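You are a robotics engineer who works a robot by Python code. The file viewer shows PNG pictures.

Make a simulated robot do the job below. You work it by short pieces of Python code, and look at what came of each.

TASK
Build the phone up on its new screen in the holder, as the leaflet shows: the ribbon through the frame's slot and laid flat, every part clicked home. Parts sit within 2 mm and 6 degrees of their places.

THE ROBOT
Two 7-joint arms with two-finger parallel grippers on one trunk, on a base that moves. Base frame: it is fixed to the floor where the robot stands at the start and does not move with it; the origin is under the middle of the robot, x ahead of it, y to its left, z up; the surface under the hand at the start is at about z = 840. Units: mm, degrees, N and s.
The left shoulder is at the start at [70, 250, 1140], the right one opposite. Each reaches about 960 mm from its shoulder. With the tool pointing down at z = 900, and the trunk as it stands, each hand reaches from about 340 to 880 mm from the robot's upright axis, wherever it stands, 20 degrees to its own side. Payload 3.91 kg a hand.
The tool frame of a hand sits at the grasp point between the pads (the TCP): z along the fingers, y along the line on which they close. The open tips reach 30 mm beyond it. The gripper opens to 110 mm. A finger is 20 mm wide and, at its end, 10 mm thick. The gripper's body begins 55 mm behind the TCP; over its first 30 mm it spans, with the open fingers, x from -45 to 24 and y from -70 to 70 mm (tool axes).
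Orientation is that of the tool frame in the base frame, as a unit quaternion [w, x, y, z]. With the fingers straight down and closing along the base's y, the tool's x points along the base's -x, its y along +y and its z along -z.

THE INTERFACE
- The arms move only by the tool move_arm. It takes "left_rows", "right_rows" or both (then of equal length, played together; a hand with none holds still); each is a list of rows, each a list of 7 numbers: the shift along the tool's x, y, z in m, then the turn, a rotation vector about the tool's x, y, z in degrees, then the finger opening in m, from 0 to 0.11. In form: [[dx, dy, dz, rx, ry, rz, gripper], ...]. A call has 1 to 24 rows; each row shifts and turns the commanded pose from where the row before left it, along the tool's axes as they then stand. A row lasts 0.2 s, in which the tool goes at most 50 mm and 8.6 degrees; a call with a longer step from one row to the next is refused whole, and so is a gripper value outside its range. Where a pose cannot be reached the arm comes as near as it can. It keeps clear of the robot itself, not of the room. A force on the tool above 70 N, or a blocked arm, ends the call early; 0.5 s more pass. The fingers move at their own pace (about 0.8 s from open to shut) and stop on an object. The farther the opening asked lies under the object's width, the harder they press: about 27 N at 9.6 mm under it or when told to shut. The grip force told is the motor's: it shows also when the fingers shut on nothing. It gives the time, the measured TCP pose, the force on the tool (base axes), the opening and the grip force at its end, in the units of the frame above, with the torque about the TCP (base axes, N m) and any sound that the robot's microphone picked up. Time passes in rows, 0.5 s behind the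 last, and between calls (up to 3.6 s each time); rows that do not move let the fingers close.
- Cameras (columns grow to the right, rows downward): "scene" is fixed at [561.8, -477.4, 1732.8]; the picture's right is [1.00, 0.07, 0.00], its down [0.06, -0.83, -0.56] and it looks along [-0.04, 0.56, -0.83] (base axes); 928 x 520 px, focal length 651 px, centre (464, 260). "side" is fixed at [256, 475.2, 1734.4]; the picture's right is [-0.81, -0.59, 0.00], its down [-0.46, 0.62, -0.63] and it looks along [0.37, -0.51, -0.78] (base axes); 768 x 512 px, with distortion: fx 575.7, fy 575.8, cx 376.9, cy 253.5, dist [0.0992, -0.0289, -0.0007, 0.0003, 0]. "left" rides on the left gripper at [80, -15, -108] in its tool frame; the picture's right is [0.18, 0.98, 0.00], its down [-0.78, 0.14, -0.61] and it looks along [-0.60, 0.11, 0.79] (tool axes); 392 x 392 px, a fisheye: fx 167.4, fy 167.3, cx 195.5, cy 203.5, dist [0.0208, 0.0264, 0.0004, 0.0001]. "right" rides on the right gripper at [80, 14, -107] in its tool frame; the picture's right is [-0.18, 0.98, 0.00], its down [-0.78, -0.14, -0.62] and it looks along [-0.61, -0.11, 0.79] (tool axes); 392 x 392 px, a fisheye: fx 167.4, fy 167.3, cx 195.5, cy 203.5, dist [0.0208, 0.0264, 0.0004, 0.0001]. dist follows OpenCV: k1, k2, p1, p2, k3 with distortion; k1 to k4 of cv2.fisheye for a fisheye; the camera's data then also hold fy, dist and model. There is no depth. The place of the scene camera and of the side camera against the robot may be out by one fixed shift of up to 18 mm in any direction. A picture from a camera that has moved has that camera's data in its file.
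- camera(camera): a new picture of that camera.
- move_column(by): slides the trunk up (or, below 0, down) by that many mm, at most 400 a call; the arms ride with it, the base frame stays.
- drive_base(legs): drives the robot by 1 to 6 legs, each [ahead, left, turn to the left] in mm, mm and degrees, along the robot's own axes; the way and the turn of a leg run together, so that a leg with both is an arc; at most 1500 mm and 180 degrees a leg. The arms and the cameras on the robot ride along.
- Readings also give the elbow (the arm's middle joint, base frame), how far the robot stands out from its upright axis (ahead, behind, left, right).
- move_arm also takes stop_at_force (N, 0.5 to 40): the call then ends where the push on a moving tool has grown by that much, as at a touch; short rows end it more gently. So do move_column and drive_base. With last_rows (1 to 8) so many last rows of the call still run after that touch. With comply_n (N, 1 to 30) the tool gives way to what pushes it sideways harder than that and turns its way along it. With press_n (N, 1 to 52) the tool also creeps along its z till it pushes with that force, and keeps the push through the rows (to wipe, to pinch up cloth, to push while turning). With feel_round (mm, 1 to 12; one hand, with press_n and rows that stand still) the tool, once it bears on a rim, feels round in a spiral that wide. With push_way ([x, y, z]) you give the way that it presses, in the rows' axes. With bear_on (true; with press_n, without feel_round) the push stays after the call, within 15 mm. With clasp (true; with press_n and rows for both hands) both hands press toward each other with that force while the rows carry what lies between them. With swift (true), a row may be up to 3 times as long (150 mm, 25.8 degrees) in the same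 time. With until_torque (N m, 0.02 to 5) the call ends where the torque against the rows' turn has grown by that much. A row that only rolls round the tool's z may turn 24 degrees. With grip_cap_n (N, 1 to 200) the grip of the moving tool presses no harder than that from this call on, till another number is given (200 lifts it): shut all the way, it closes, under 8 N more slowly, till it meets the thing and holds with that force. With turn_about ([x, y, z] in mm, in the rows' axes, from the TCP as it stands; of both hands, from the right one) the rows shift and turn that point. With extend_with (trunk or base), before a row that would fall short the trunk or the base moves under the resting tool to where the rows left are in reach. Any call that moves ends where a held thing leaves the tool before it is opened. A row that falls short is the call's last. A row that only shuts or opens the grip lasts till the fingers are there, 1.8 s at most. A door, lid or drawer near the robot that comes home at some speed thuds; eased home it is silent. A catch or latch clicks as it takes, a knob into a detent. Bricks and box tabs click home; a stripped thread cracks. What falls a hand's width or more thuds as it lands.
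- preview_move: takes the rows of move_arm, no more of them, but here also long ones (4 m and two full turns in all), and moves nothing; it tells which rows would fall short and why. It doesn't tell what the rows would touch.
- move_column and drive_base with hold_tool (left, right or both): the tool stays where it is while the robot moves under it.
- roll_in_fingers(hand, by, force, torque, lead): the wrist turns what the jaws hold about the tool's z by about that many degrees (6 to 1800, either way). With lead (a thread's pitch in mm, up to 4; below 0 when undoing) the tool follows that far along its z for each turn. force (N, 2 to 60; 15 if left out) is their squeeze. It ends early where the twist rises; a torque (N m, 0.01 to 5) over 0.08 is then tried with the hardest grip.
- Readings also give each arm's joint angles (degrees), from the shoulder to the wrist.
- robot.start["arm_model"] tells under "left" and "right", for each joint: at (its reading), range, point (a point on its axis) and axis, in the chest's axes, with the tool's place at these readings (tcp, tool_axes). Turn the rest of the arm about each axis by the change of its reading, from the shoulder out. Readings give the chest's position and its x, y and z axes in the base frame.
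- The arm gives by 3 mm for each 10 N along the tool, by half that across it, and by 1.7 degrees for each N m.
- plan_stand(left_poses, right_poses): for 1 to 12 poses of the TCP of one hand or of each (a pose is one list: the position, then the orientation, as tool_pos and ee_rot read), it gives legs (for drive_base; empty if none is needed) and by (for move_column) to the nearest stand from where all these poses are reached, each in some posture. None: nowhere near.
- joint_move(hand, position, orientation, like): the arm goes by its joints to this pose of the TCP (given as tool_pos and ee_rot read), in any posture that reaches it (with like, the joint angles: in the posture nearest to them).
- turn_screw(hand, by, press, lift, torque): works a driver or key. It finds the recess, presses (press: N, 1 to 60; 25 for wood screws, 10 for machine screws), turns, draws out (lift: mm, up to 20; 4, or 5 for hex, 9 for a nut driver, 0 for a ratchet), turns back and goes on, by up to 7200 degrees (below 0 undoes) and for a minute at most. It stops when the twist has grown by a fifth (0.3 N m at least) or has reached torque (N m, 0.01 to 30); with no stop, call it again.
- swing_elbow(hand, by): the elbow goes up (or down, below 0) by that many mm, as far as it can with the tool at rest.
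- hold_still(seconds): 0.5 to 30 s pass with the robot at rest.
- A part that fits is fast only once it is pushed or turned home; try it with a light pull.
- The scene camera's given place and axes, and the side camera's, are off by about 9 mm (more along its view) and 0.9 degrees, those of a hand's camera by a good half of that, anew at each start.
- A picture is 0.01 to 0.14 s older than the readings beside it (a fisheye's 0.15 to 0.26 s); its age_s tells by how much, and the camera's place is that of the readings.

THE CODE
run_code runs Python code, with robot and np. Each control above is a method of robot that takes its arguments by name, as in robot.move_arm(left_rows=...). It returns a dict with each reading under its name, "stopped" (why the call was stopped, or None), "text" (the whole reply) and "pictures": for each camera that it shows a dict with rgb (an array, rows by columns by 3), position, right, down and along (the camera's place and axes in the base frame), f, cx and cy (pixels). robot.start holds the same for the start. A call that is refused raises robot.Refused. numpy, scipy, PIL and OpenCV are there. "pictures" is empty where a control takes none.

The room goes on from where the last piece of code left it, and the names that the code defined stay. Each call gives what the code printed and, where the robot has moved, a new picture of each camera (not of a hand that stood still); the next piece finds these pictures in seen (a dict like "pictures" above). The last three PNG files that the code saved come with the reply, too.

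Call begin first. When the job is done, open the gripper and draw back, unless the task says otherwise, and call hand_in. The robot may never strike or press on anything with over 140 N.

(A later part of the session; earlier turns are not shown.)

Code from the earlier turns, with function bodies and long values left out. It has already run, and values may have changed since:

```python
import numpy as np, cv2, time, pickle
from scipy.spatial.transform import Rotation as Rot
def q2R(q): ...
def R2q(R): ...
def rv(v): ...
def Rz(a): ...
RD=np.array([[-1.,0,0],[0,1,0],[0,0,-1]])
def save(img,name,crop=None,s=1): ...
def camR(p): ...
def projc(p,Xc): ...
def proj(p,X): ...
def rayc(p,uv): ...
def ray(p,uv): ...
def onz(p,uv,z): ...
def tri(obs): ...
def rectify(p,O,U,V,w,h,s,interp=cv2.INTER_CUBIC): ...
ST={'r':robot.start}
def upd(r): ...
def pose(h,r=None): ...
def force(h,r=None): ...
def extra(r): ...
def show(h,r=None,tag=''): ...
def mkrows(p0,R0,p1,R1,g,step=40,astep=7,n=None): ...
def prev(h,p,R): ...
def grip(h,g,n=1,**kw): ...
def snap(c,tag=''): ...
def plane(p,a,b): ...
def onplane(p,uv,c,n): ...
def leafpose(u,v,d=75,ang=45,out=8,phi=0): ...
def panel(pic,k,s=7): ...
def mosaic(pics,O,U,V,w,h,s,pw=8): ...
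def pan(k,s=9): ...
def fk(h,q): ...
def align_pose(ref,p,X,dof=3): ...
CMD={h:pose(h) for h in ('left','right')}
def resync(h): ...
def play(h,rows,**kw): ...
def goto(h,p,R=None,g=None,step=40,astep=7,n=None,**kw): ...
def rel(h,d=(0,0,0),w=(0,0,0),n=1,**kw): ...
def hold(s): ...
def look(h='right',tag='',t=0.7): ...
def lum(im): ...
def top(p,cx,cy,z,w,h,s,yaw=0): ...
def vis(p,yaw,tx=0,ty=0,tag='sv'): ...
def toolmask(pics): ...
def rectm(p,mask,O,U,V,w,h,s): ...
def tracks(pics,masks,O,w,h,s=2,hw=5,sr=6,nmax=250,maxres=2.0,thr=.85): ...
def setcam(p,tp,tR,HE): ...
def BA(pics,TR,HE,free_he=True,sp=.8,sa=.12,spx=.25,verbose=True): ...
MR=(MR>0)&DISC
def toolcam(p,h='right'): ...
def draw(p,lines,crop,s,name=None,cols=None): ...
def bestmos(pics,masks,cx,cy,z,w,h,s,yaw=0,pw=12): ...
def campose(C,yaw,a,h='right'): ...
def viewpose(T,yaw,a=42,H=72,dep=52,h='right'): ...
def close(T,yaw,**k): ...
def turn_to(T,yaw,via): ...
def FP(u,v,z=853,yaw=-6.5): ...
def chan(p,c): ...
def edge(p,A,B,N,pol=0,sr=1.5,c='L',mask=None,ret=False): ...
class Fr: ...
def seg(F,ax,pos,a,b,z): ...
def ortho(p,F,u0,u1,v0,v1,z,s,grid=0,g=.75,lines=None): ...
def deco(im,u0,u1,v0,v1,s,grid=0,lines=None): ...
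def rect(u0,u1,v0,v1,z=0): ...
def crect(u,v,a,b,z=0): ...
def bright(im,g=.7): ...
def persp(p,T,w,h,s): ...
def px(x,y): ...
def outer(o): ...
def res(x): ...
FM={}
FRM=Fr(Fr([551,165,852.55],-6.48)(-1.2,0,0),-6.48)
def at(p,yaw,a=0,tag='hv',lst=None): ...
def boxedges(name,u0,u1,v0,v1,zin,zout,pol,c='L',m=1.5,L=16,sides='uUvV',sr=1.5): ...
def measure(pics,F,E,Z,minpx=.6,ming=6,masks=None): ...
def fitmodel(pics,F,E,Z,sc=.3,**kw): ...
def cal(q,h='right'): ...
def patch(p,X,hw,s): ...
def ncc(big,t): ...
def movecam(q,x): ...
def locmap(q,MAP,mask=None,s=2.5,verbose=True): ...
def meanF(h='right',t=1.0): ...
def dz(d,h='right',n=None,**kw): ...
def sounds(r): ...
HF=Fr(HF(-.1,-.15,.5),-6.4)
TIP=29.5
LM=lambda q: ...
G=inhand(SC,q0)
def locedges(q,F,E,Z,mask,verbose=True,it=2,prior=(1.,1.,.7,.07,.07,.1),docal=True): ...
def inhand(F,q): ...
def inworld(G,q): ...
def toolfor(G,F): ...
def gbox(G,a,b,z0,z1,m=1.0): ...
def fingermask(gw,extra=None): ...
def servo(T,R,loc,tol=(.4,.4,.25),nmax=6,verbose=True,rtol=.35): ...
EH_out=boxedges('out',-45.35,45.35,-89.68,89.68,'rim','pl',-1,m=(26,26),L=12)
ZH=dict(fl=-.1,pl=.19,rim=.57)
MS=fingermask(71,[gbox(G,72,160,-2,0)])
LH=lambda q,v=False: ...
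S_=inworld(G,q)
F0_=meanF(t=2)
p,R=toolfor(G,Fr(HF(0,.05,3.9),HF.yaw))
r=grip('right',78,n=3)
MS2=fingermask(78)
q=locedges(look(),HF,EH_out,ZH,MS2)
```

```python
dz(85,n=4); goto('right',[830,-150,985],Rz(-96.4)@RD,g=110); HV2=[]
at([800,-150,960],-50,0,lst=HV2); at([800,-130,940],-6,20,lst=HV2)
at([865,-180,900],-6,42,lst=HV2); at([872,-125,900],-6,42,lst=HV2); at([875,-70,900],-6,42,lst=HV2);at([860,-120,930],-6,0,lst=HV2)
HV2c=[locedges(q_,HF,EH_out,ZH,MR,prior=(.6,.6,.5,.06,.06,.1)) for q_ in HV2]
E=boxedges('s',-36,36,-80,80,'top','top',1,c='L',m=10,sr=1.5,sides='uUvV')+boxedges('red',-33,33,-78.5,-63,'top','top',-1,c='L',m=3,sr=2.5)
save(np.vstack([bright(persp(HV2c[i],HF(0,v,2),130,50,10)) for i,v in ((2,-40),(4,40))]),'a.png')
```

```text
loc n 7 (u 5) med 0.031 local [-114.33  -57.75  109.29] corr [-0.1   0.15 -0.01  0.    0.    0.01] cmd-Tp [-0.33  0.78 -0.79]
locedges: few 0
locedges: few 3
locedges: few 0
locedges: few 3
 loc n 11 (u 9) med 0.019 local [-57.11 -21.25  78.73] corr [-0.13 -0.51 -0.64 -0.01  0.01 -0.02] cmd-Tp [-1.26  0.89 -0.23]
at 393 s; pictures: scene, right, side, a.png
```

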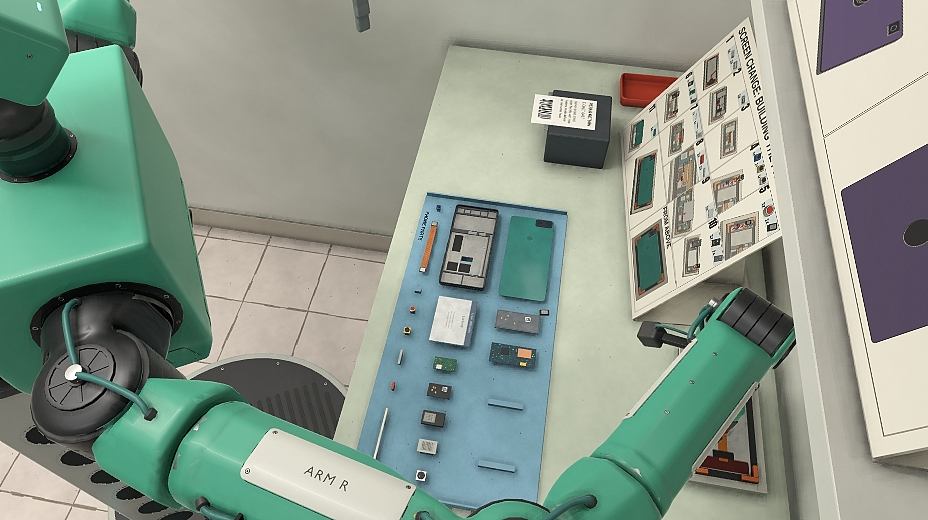

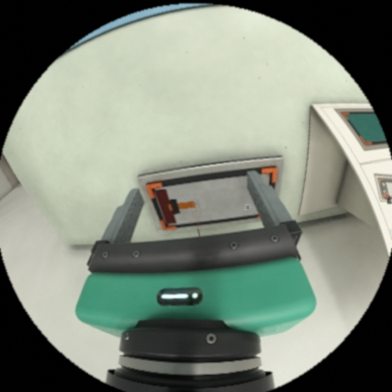

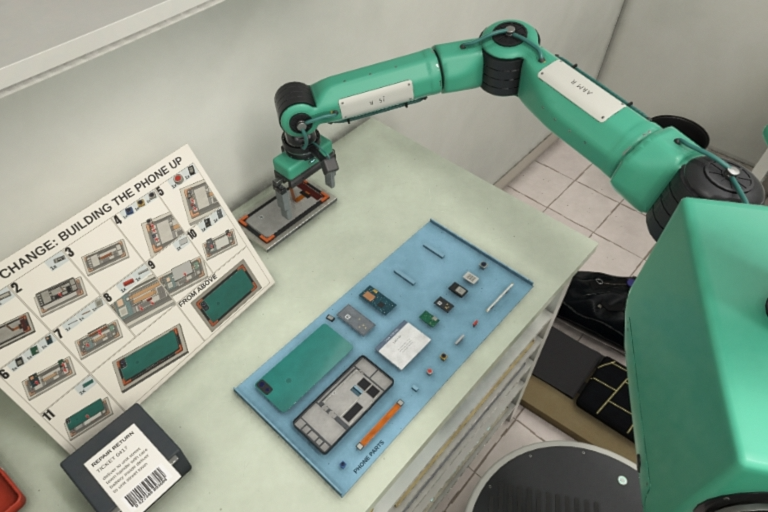

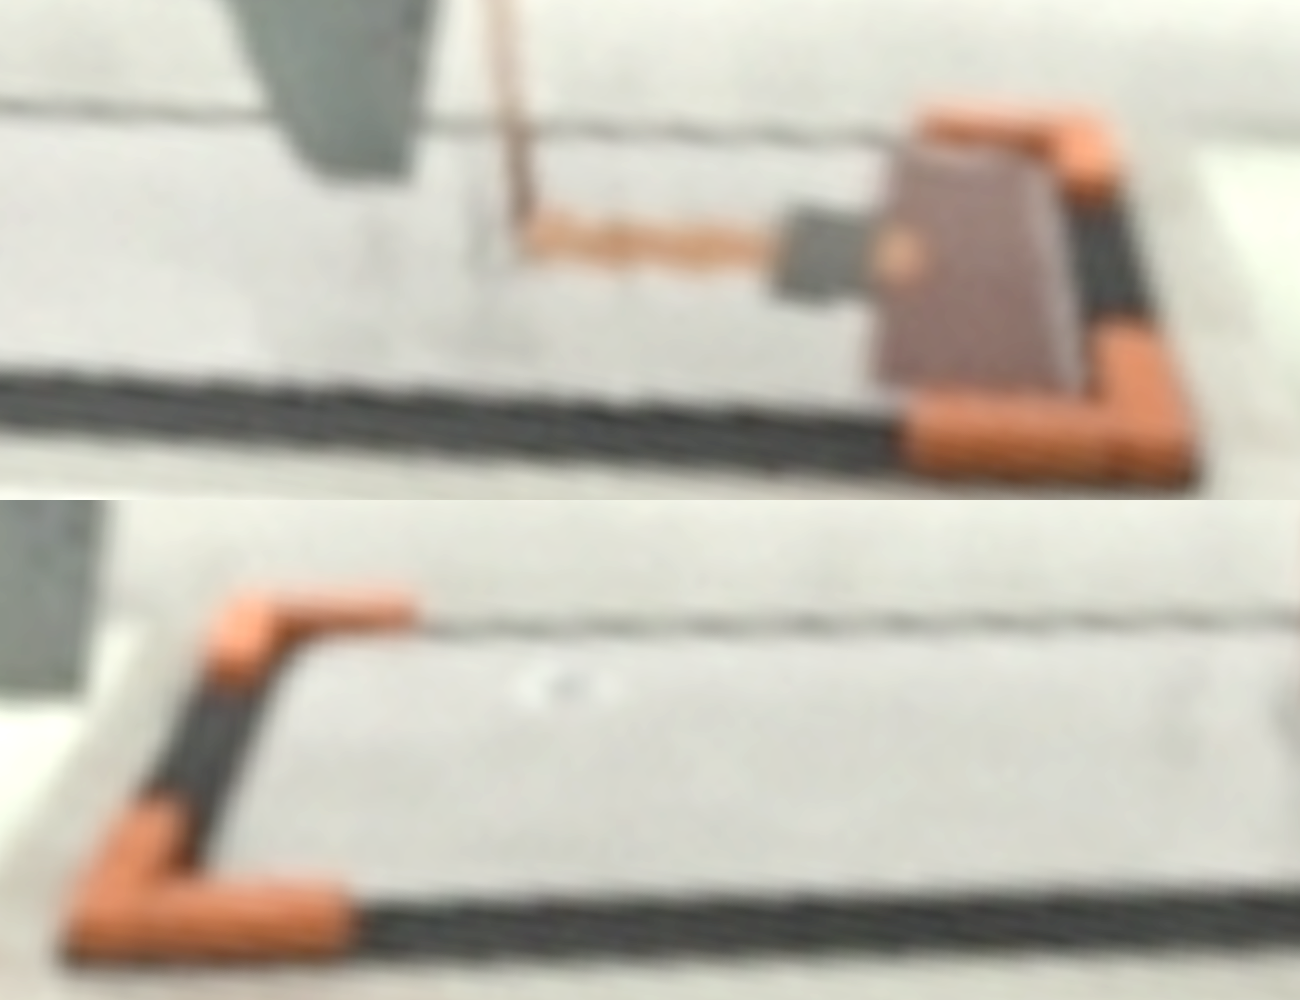

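```python
goto('right',[850,-140,990],Rz(-50)@RD,g=0); Rg=Rz(HF.yaw-90)@RD
goto('right',HF(0,12,135),Rg); goto('right',HF(0,12,40),step=25)
M0=fingermask(0); LH0=lambda q,v=False:locedges(q,HF,EH_out,ZH,M0,verbose=v)
q=servo(HF(0,12,TIP+6),Rg,LH0,tol=(1,1,.7))
def pressdown(loc,F,Fmax,step=1.0,nmax=14,F0=None,stopclick=False):
    F0=meanF(t=1.5) if F0 is None else F0; d=0
    for i in range(nmax):
        r=dz(-step); d+=step; s=sounds(r); r2=hold(.8); f=np.array(r2['right_mean force'])-F0; s+=sounds(r2)
        q=snap('right'); q['cmd']=CMD['right']; q=loc(q); print('  tip',F.inv(q['Tp'])-[0,0,TIP],'F',f,'T',r2['right_wrist_torque'],s)
        if f[2]>Fmax or (stopclick and any('click' in x for x in s)): break
    return q,d
q,d=pressdown(LH0,HF,15)
dz(d+5,n=2); q=LH0(look(),True)
save(ortho(q,HF,-52,52,-100,100,1.8,7,10,lines=[crect(0,0,73.1,161.6)]),'a.png')
```

```text
servo 0 err [-1.8  3.2 -5.8] rot [ 0.08 -0.08  0.1 ]
  servo 1 err [-0.03 -0.23 -0.03] rot [ 0.07 -0.08  0.07]
  tip [ 0.05 12.81  5.09] F [-0.1  -0.14  0.33] T [-0.01, -0.01, -0.03] []
  tip [ 0.03 13.43  4.04] F [-0.14  0.15  0.19] T [-0.01, 0.0, -0.05] []
  tip [-0.57 13.53  3.49] F [-0.46  0.56  2.65] T [-0.01, 0.01, -0.02] []
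  tip [-0.61 13.82  3.46] F [ 0.12 -0.53  4.75] T [-0.05, 0.0, -0.01] []
  tip [-0.61 13.83  3.39] F [-0.28 -0.21  6.4 ] T [-0.01, 0.0, -0.05] []
  tip [-0.62 14.11  3.36] F [-0.31 -0.38  8.16] T [-0.04, 0.02, 0.01] []
  tip [-0.61 14.14  3.33] F [-0.21 -0.02  9.61] T [-0.03, 0.01, 0.0] []
  tip [-0.67 14.76  3.1 ] F [-0.32 -1.22 10.98] T [-0.05, 0.0, -0.01] []
  tip [-0.68 14.79  3.07] F [-0.46 -0.65 13.63] T [0.01, 0.0, 0.01] []
  tip [-0.66 14.86  3.04] F [-0.2  -0.78 13.19] T [-0.02, 0.01, 0.03] []
  tip [-0.87 14.91  3.07] F [ 2.17 -0.93 14.91] T [0.01, -0.03, 0.04] []
  tip [-0.97 14.82  3.03] F [ 1.85  0.7  16.46] T [0.0, -0.06, 0.03] []
 loc n 20 (u 17) med 0.044 local [-1.15 13.95 39.87] corr [ 0.48 -0.29  0.38  0.   -0.    0.04] cmd-Tp [-0.88  1.14 -0.67]
at 417 s; pictures: scene, right, side, a.png
```

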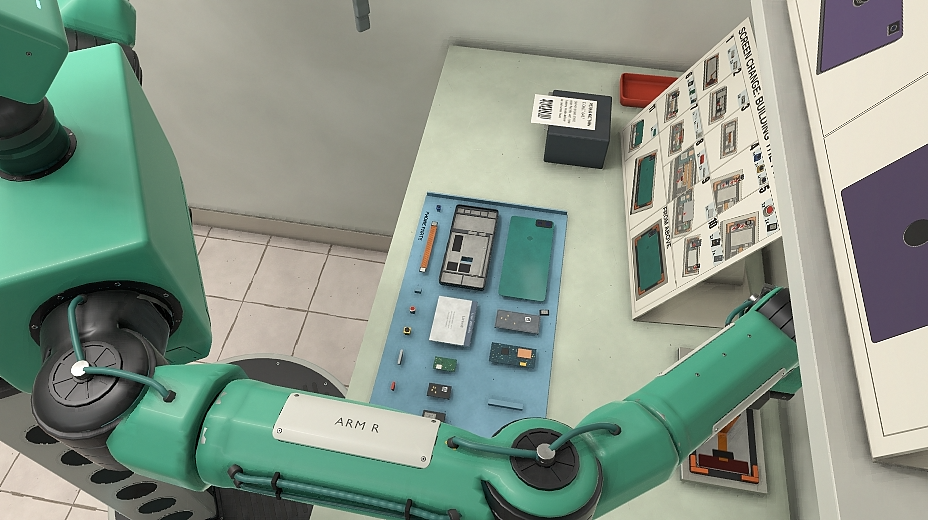

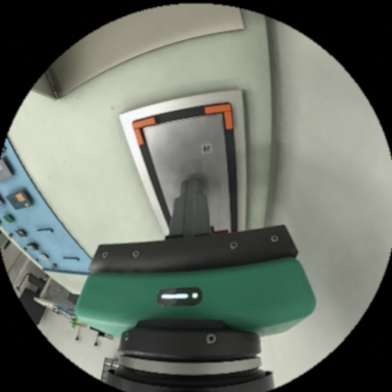

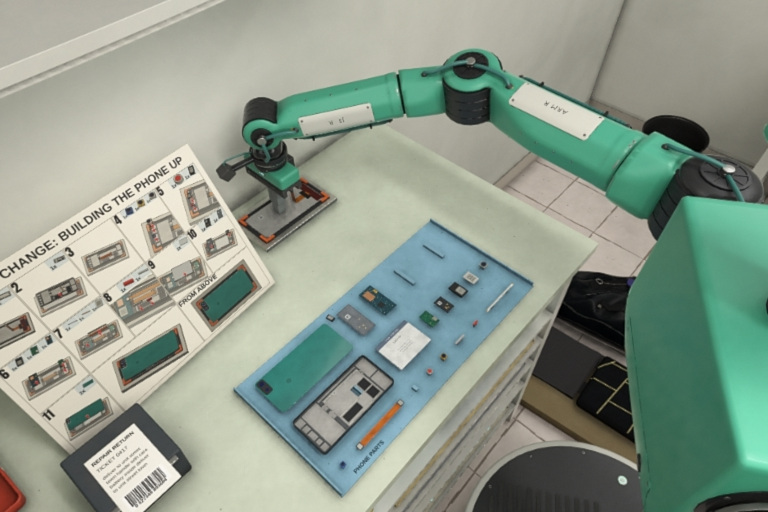

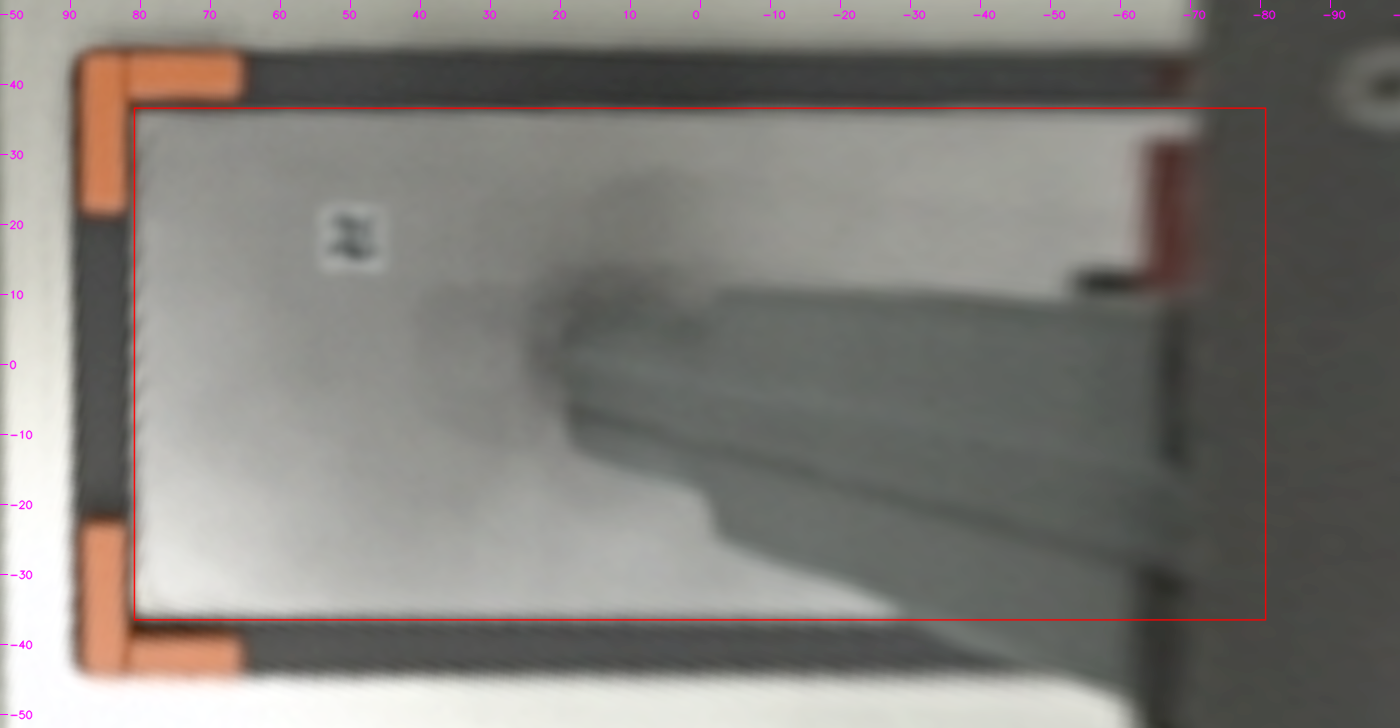

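```python
def touch(F,u,v,zexp,loc,zsafe=12,Fth=1.2,R=None,start=2.5):
    p,Rc=CMD['right']; R=Rc if R is None else R; off=p-ST.get('lastTp',p)
    goto('right',F(u,v,TIP+zsafe),R,step=20); q=loc(look()); off=CMD['right'][0]-q['Tp']
    goto('right',F(u,v,TIP+zexp+start)+off,R,step=5); F0=meanF(t=1.2); d=0
    for i in range(10):
        r=dz(-1); d+=1; s=sounds(r); r2=hold(.8); f=np.array(r2['right_mean force'])-F0
        if f[2]>Fth: break
    q=snap('right'); q['cmd']=CMD['right']; q=loc(q); print('touch',(u,v),'tip',F.inv(q['Tp'])-[0,0,TIP],'F',f,'T',r2['right_wrist_torque'],s)
    goto('right',F(u,v,TIP+zsafe)+off,R,step=10); return q
touch(HF,-59,12,0,LH0); touch(HF,-48.5,12,1.5,LH0); touch(HF,-22,12,3,LH0); touch(HF,-22,-50,3,LH0); touch(HF,-22,30,3,LH0)
q=LH0(look(),True)
```

```text
touch (-59, 12) tip [-59.27  12.08   1.32] F [ 0.43 -1.29  2.71] T [-0.03, -0.02, 0.01] []
touch (-48.5, 12) tip [-49.11  12.02   1.9 ] F [-0.3  -0.57  1.33] T [0.01, -0.03, 0.0] []
touch (-22, 12) tip [-21.93  12.96   3.24] F [0.25 0.8  1.71] T [-0.01, 0.0, 0.01] []
touch (-22, -50) tip [-22.86 -49.05   3.17] F [ 0.16 -0.49  1.22] T [0.0, 0.0, 0.02] []
touch (-22, 30) tip [-22.86  30.56   3.1 ] F [-0.09 -0.93  2.64] T [-0.04, -0.01, 0.0] []
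 loc n 15 (u 12) med 0.023 local [-22.95  29.95  40.79] corr [ 0.75 -0.12  0.7  -0.   -0.01  0.03] cmd-Tp [-1.41  1.65 -0.57]
at 456 s; pictures: scene, right, side
```

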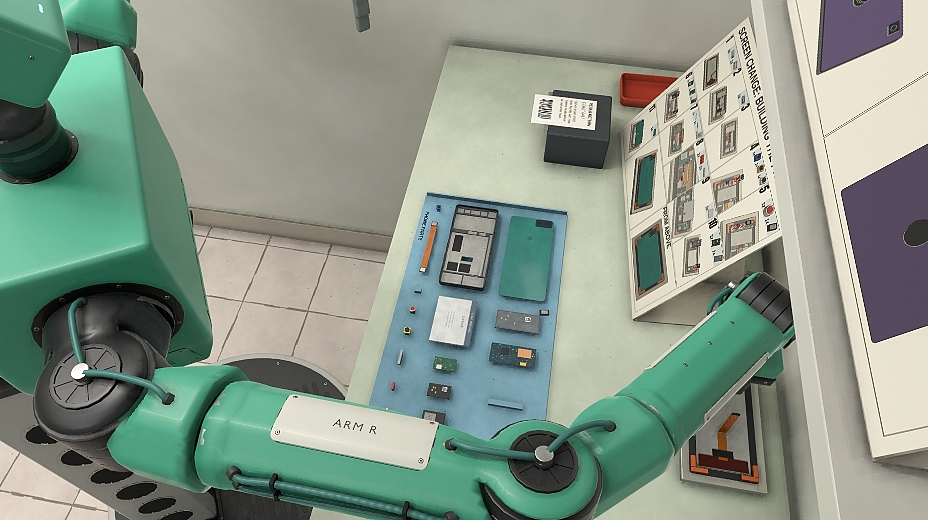

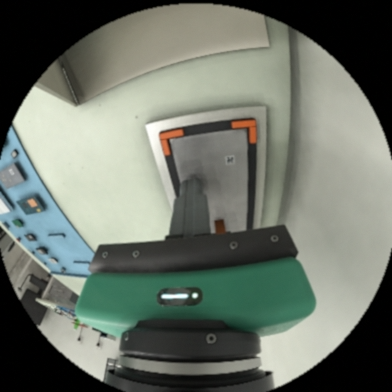

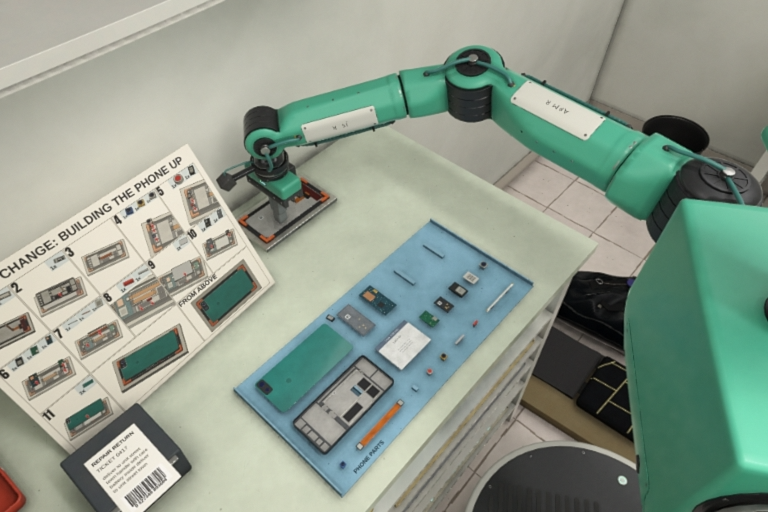

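```python
goto('right',HF(-22,30,140),step=30); goto('right',[850,-140,990],Rz(-50)@RD,g=110); HV3=[]
at([850,-150,960],-30,0,lst=HV3); at([840,-130,950],-6,15,lst=HV3); at([865,-135,905],-6,42,lst=HV3); at([830,-150,980],-6,0,lst=HV3)
def side(p,F,u,v0,v1,z0,z1,s,grid=10):
    return deco(bright(rectify(p,F(u,v1,z1),-F.R[:,1],[0,0,-1],v1-v0,z1-z0,s)),z0,z1,v0,v1,s,grid)
save(np.hstack([side(cal(q_),HF,u,-45,5,-5,75,8) for q_,u in ((HV3[1],0),(HV3[2],0),(HV2[3],0),(HV2[2],0))]),'a.png')
goto('right',[700,-20,1000],Rz(-50)@RD); Rg=Rz(FRM.yaw-90)@RD
goto('right',FRM(0,0,110),Rg,g=88); goto('right',FRM(0,0,TIP+12),step=25); show('right')
q=LM(look()); print(FRM.inv(q['Tp']))
save(ortho(q,FRM,-50,50,-100,100,0,6,10,lines=[crect(0,-27.6,18.6,12.1),crect(0.1,48.1,68.6,32.6),crect(27.1,72.5,13.6,13.6),crect(-27.9,72.5,10.6,10.6)]),'b.png')
```

```text
right p [552.3 162.9 894.8] rot [ -0.13   0.26 -96.49] F [ 0.5  0.2 -0.6] w 88.4 g 0.1 |  right joints allow a turn about the tool's z of: [170.0, -190.0]
[ 2.31 -1.53 41.72]
at 475 s; pictures: scene, right, side, a.png, b.png
```

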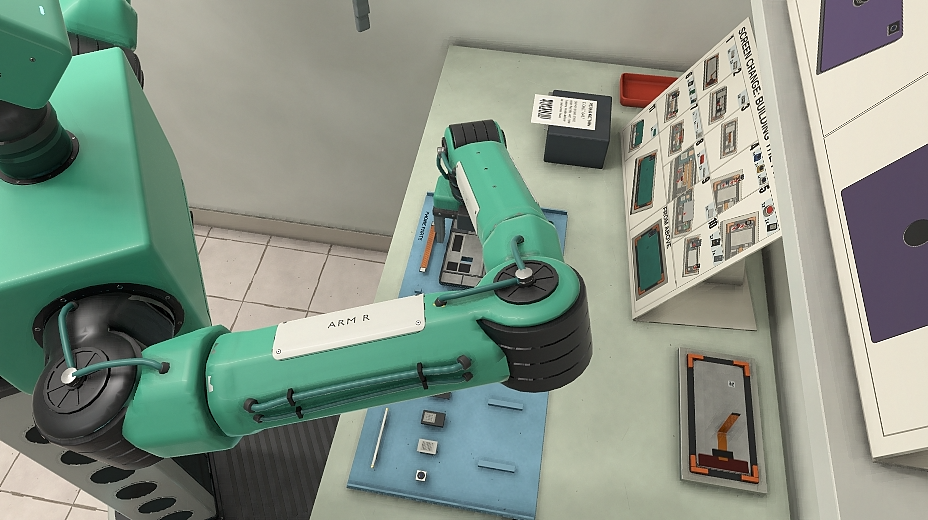

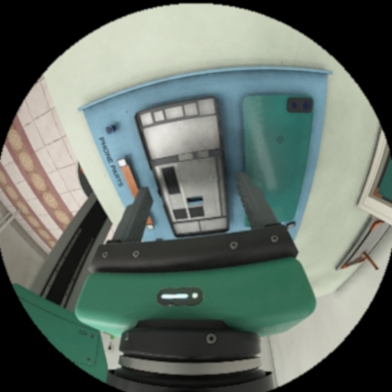

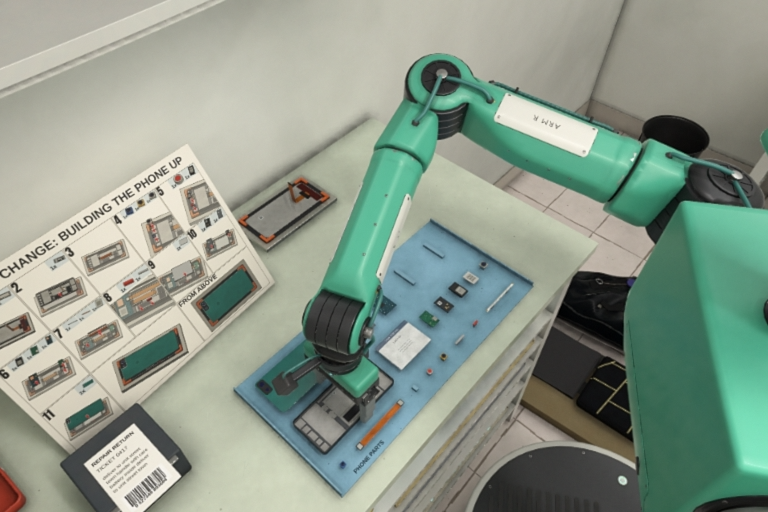

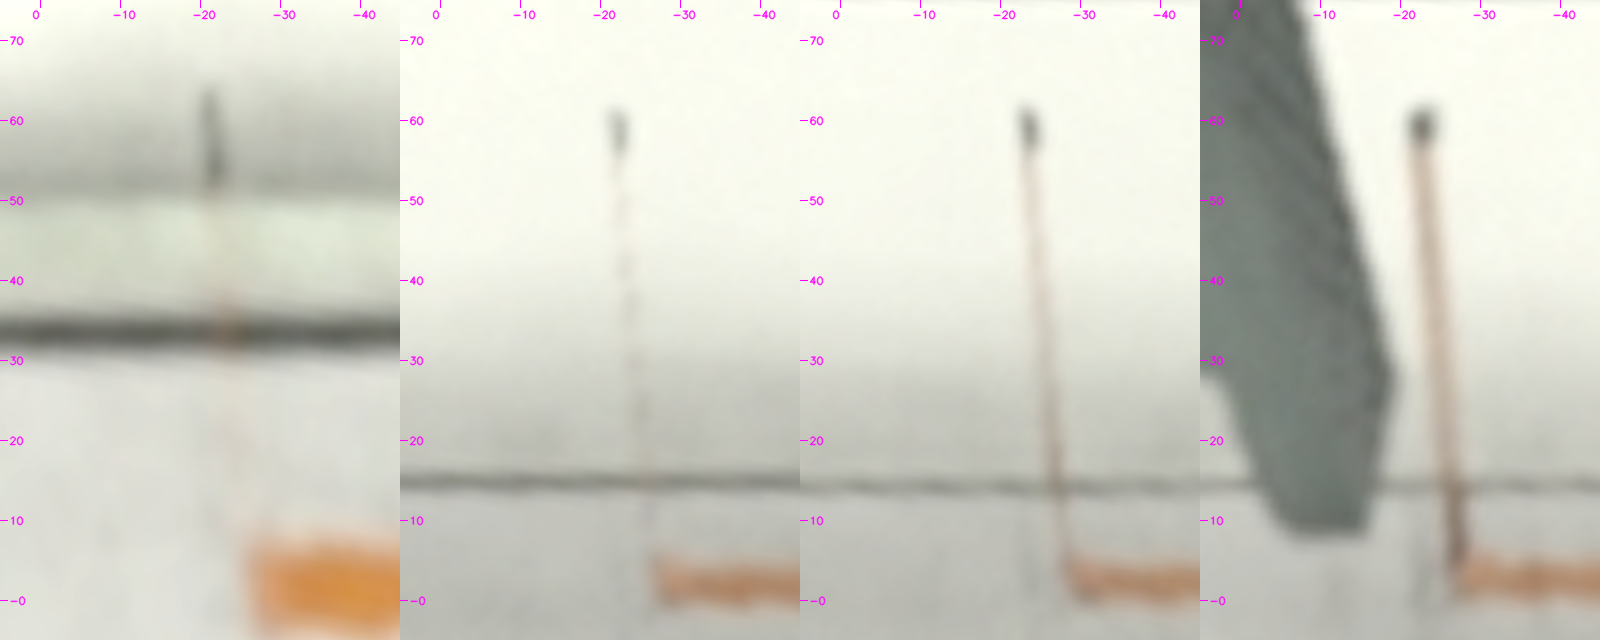

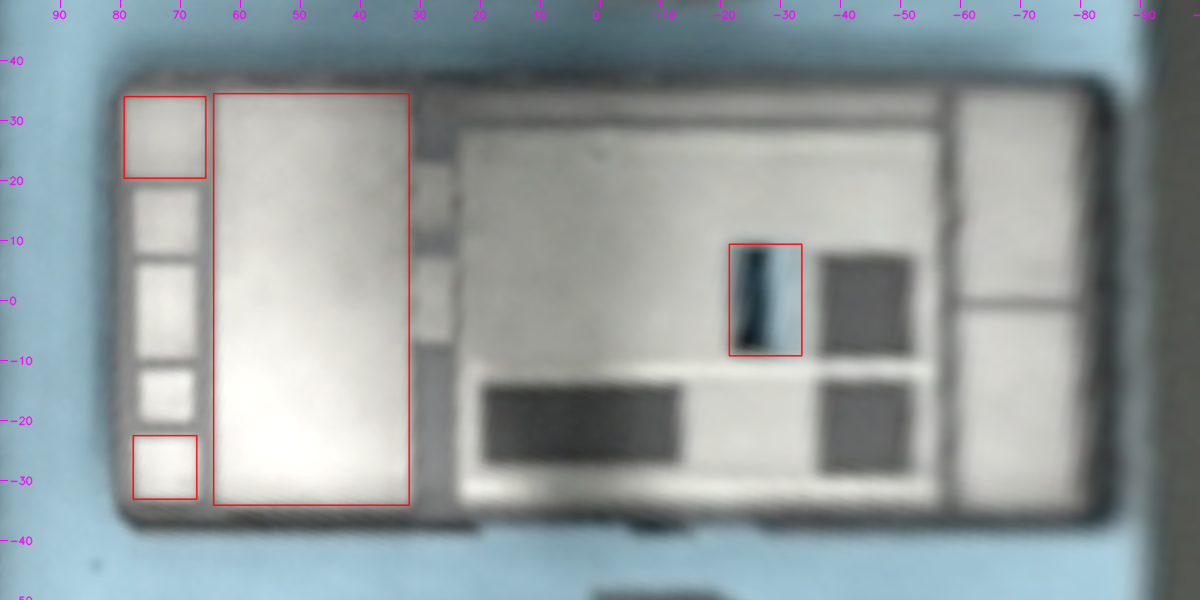

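```python
p,Rc=CMD['right']; goto('right',p+(FRM(0,0,TIP+5)-q['Tp']),g=85); q=LM(look()); print(FRM.inv(q['Tp']))
dz(-5.2,n=2); q=servo([*FRM.o[:2],852.4+TIP],Rg,LM,tol=(.7,.5,.3))
r=grip('right',0,grip_cap_n=15); show('right'); q0=LM(look()); print(q0['Tp'])
G=inhand(FRM,q0); print(G.o)
dz(14,n=3); q1=LM(look()); show('right')
FMc={k:[v[0]+1.2,v[1]+1.2,v[2],v[3]] for k,v in FM.items()}
ZF=dict(fl=0.,rib=1.55,pad=-.05)
def frame_edges(names):
    E=[]
    for k in names:
        b=FMc[k]
        if k[:3]=='pad': E+=boxedges(k,*b,'pad','pad',-1,m=1.8,L=11,sr=1.2)
        else:
            for e in boxedges(k,*b,'fl','rib',1,m=1.8,L=11,sr=1.0):
                if (e['ax']=='u' and abs(e['pos'])>32) or (e['ax']=='v' and abs(e['pos'])>76): e['zout']=None
                E.append(e)
    return E
EF=frame_edges(['cam_s','cam_y','ear','cam_b','motor','main','n_flex','n_rib','bay','sub','spk','pad1','pad2','pad3'])
def locobj(q,F,E,Z,mask,prior=(2,2,.5,.3,.3,1),verbose=True):
    """pose of an object seen in picture q (camera pose taken as true)"""
    c=locedges(q,F,E,Z,mask,verbose=False,prior=prior,docal=False); Gm=inhand(F,c); Fn=inworld(Gm,q)
    if verbose: print(' obj n,res',c.get('nres'),'shift',F.inv(Fn.o),'rot',np.degrees(Rot.from_matrix(F.R.T@Fn.R).as_rotvec()))
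    return Fn
Fn=locobj(q0,FRM,EF,ZF,fingermask(75)); Fn=locobj(q1,inworld(G,q1),EF,ZF,fingermask(75)); G1=inhand(Fn,q1)
save(ortho(q1,Fn,-50,50,-100,100,0,6,10,lines=[crect(0,-27.6,18.6,12.1),crect(0.1,48.1,68.6,32.6),crect(27.1,72.5,13.6,13.6),crect(-27.9,72.5,10.6,10.6)]),'b.png')
```

```text
[ 0.18  0.58 35.72]
  servo 0 err [ 0.71 -0.78 -1.96] rot [ 0.16 -0.22 -0.1 ]
  servo 1 err [-0.54 -0.03 -0.09] rot [ 0.17 -0.22 -0.09]
  servo 2 err [-0.14 -0.15 -0.3 ] rot [ 0.17 -0.21 -0.11]
 right p [549.8 165.4 882.8] rot [ -0.39   0.26 -96.32] F [ 0.5 -0.2 -0.2] w 74.6 g 13.6 |  right joints allow a turn about the tool's z of: [150.0, -190.0]
[550.32 165.4  882.7 ]
[-0.25 -0.3  30.15]
 right p [549.2 164.6 895.4] rot [ -0.26   0.26 -96.32] F [ 0.4  0.8 -0.2] w 74.6 g 13.1 |  
 obj n,res (64, 0.12494078675709042) shift [ 0.02 -0.06  0.37] rot [0.33 0.01 0.05]
 obj n,res (64, 0.11859015104081107) shift [ 0.02 -0.06  0.4 ] rot [0.31 0.02 0.05]
at 484 s; pictures: scene, right, side, b.png
```

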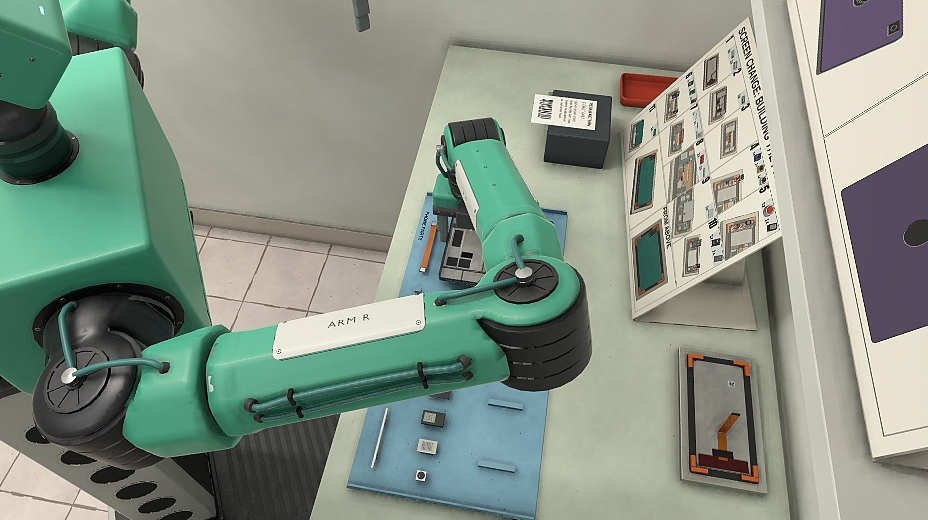

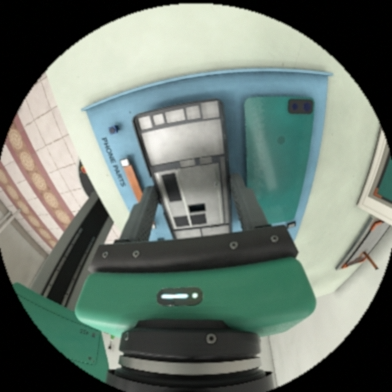

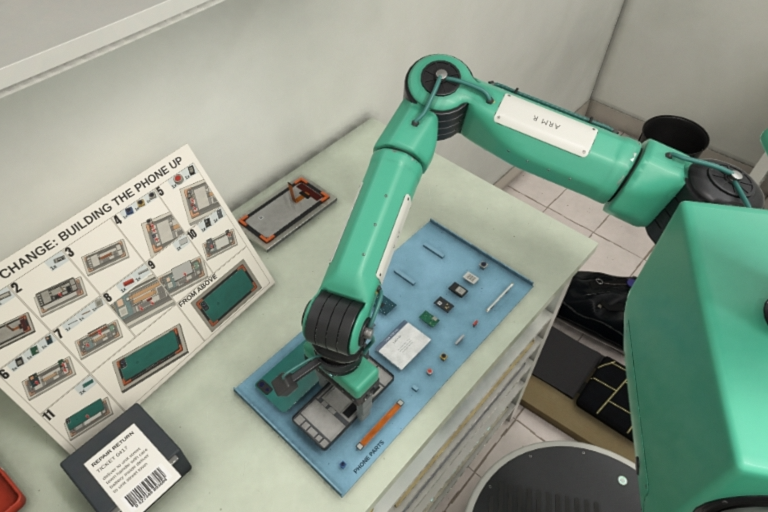

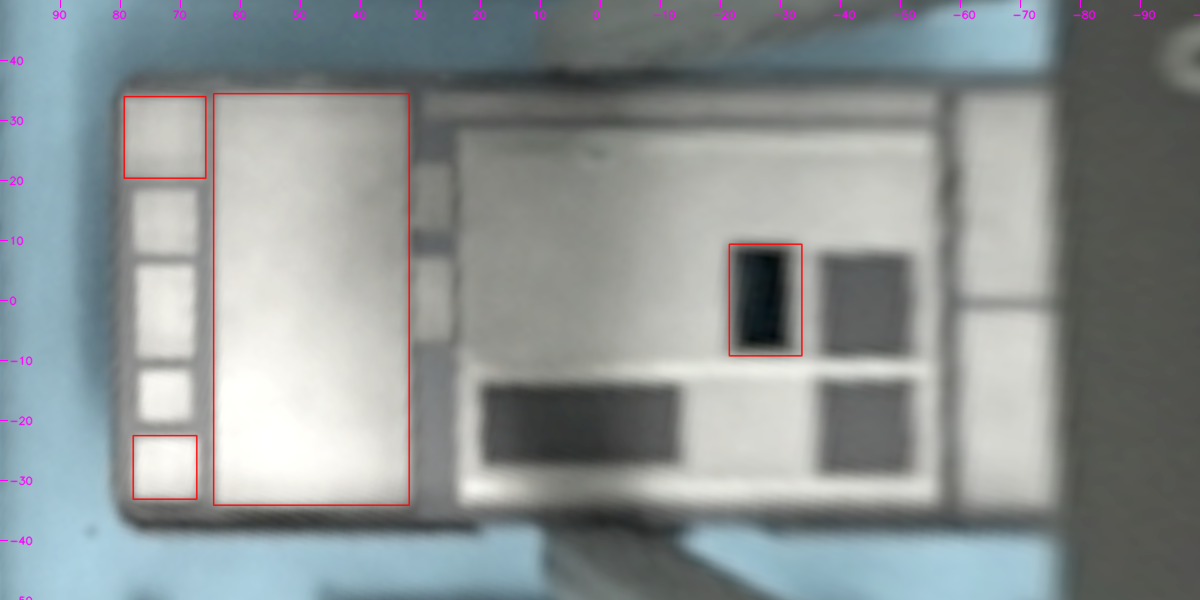

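```python
dz(70,n=4)
def fpose(v,z,u=0): return toolfor(G,Fr(HF(u,v,z),HF.yaw))
p,R=fpose(-20,85,-100); goto('right',[700,0,p[2]],R,step=25); goto('right',p,R,step=25); p,R=fpose(5.6,85); goto('right',p,R,step=15); show('right')
qs=[cal(look()) for _ in range(1)]; e=p-qs[0]['Tp']; print(e)
goto('right',CMD['right'][0]+e+[0,0,-18],step=6); qa=cal(look()); print(HF.inv(inworld(G,qa).o))
def ribline(): return [HF(np.array([(-5.5,-27.3,2.5),(-5.5,-22,60),(5.5,-22,60),(5.5,-27.3,2.5)]))]
ia=draw(qa,ribline()+[inworld(G,qa)(crect(0,-27.6,18.6,12.1))],(150,160,250,245),7)
dz(-14,n=5,stop_at_force=3); show('right'); qb=cal(look()); print(HF.inv(inworld(G,qb).o))
ib=draw(qb,ribline()+[inworld(G,qb)(crect(0,-27.6,18.6,12.1))],(150,160,250,245),7)
save(np.hstack([ia,ib]),'a.png')
```

```text
right p [ 921.3 -102.9  969.2] rot [ -0.26   0.26 -96.49] F [ 0.5 -0.7 -1.5] w 74.6 g 13.5 |  right joints allow a turn about the tool's z of: [220.0, -120.0]
[-0.31  2.88 -2.83]
[ 0.87  7.59 65.93]
 right p [921.  -98.6 934. ] rot [ -0.26   0.26 -96.32] F [ 0.3 -0.5 -0.6] w 74.6 g 13.2 |  right joints allow a turn about the tool's z of: [220.0, -120.0]
[-0.47  7.84 52.63]
at 497 s; pictures: scene, right, side, a.png
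```

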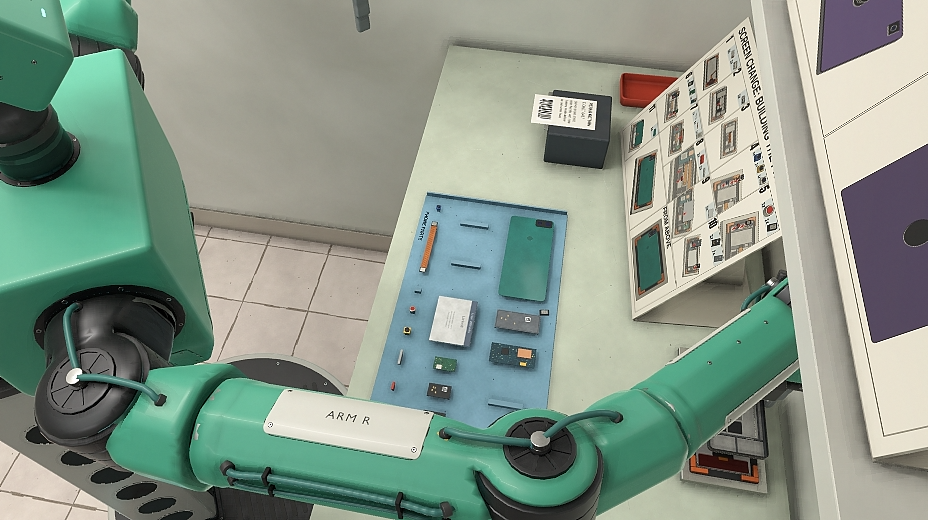

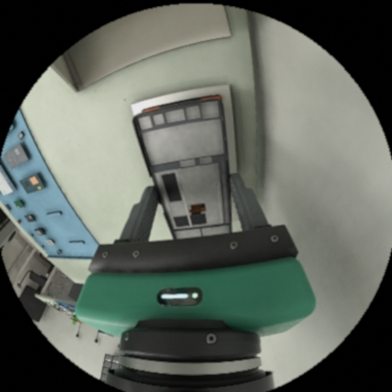

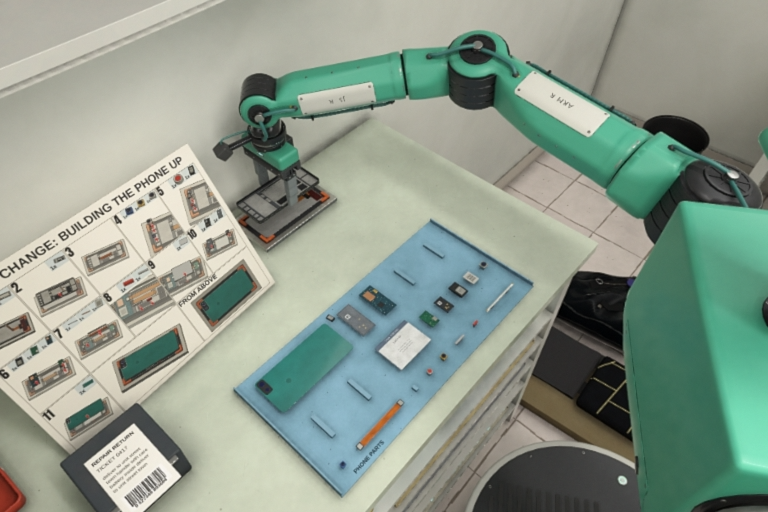

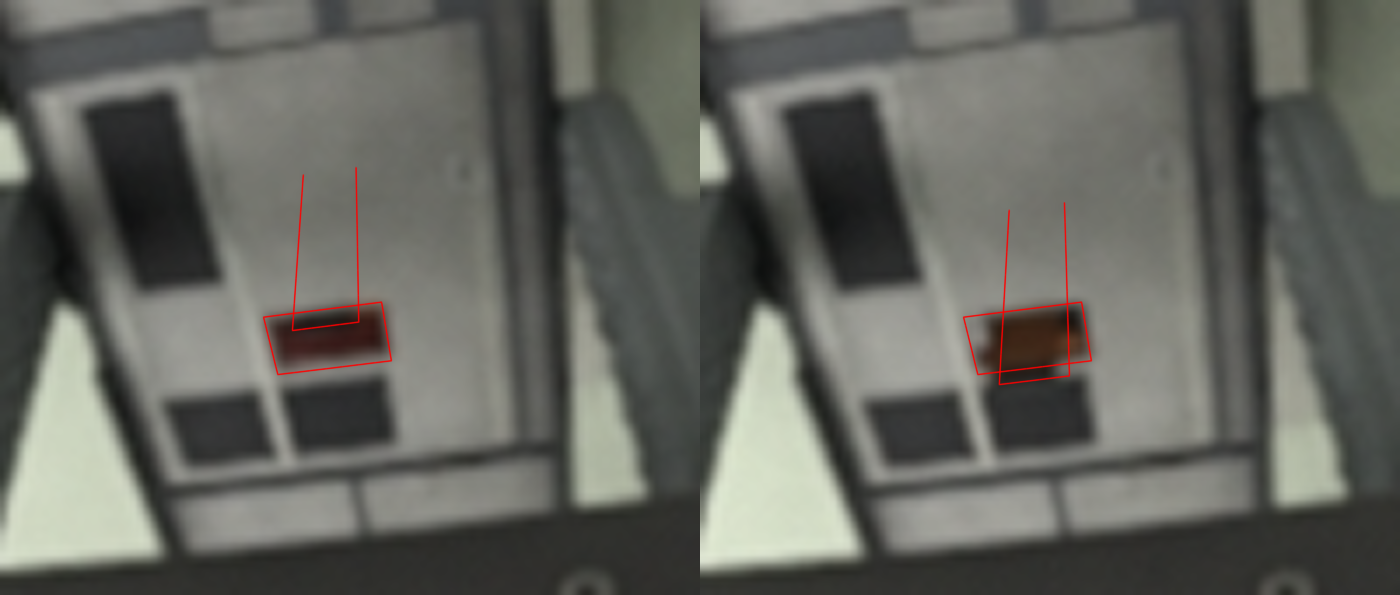

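```python
p0=CMD['right'][0]; goto('right',p0+Rz(HF.yaw)@[0,-7,-39],step=5,stop_at_force=4); show('right')
MF=fingermask(75,[gbox(G,75,164.4,-2,5.6,m=.3)])
LHF=lambda q,v=False:locedges(q,HF,[dict(e,sr=1.0) for e in EH_out],ZH,MF,verbose=v)
q=LHF(look(),True); S_=inworld(G,q); print(HF.inv(S_.o),S_.yaw-HF.yaw)
# screen position from the earlier views
ps=[locedges(q_,HF,EH_out,ZH,MR,verbose=False) for q_ in (HV3[0],HV3[3])]
E=boxedges('s',-36,36,-80,80,'top','top',1,c='L',m=10,sr=1.5,sides='uUvV')+boxedges('red',-33,33,-78.5,-63,'top','top',-1,c='L',m=3,sr=2.5)
fitmodel(ps,HF,E,dict(top=2.3),sc=.001,minpx=.4)
save(ortho(q,HF,-52,52,-100,100,5,7,10,lines=[crect(0,0,76.2,164.2)]),'a.png')
```

```text
right p [ 920.1 -106.3  894.5] rot [ -0.26   0.26 -96.49] F [ 0.2  0.1 -0.1] w 74.6 g 13.1 |  right joints allow a turn about the tool's z of: [220.0, -120.0]
 loc n 8 (u 5) med 0.063 local [ 0.41  0.39 42.88] corr [ 1.05  0.29  0.05  0.   -0.   -0.09] cmd-Tp [-0.41  1.4  -1.56]
[-0.06  0.13 12.73] -0.22449862246580654
locedges: few 0
n 37 res 0.054 yaw -6.39 {'top': 1.21} {'red.U': 31.58, 'red.V': -62.39, 'red.u': -32.88, 'red.v': -77.36, 's.U': 36.14, 's.V': 80.96, 's.u': -36.46, 's.v': -81.21}
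at 500 s; pictures: scene, right, side, a.png
```

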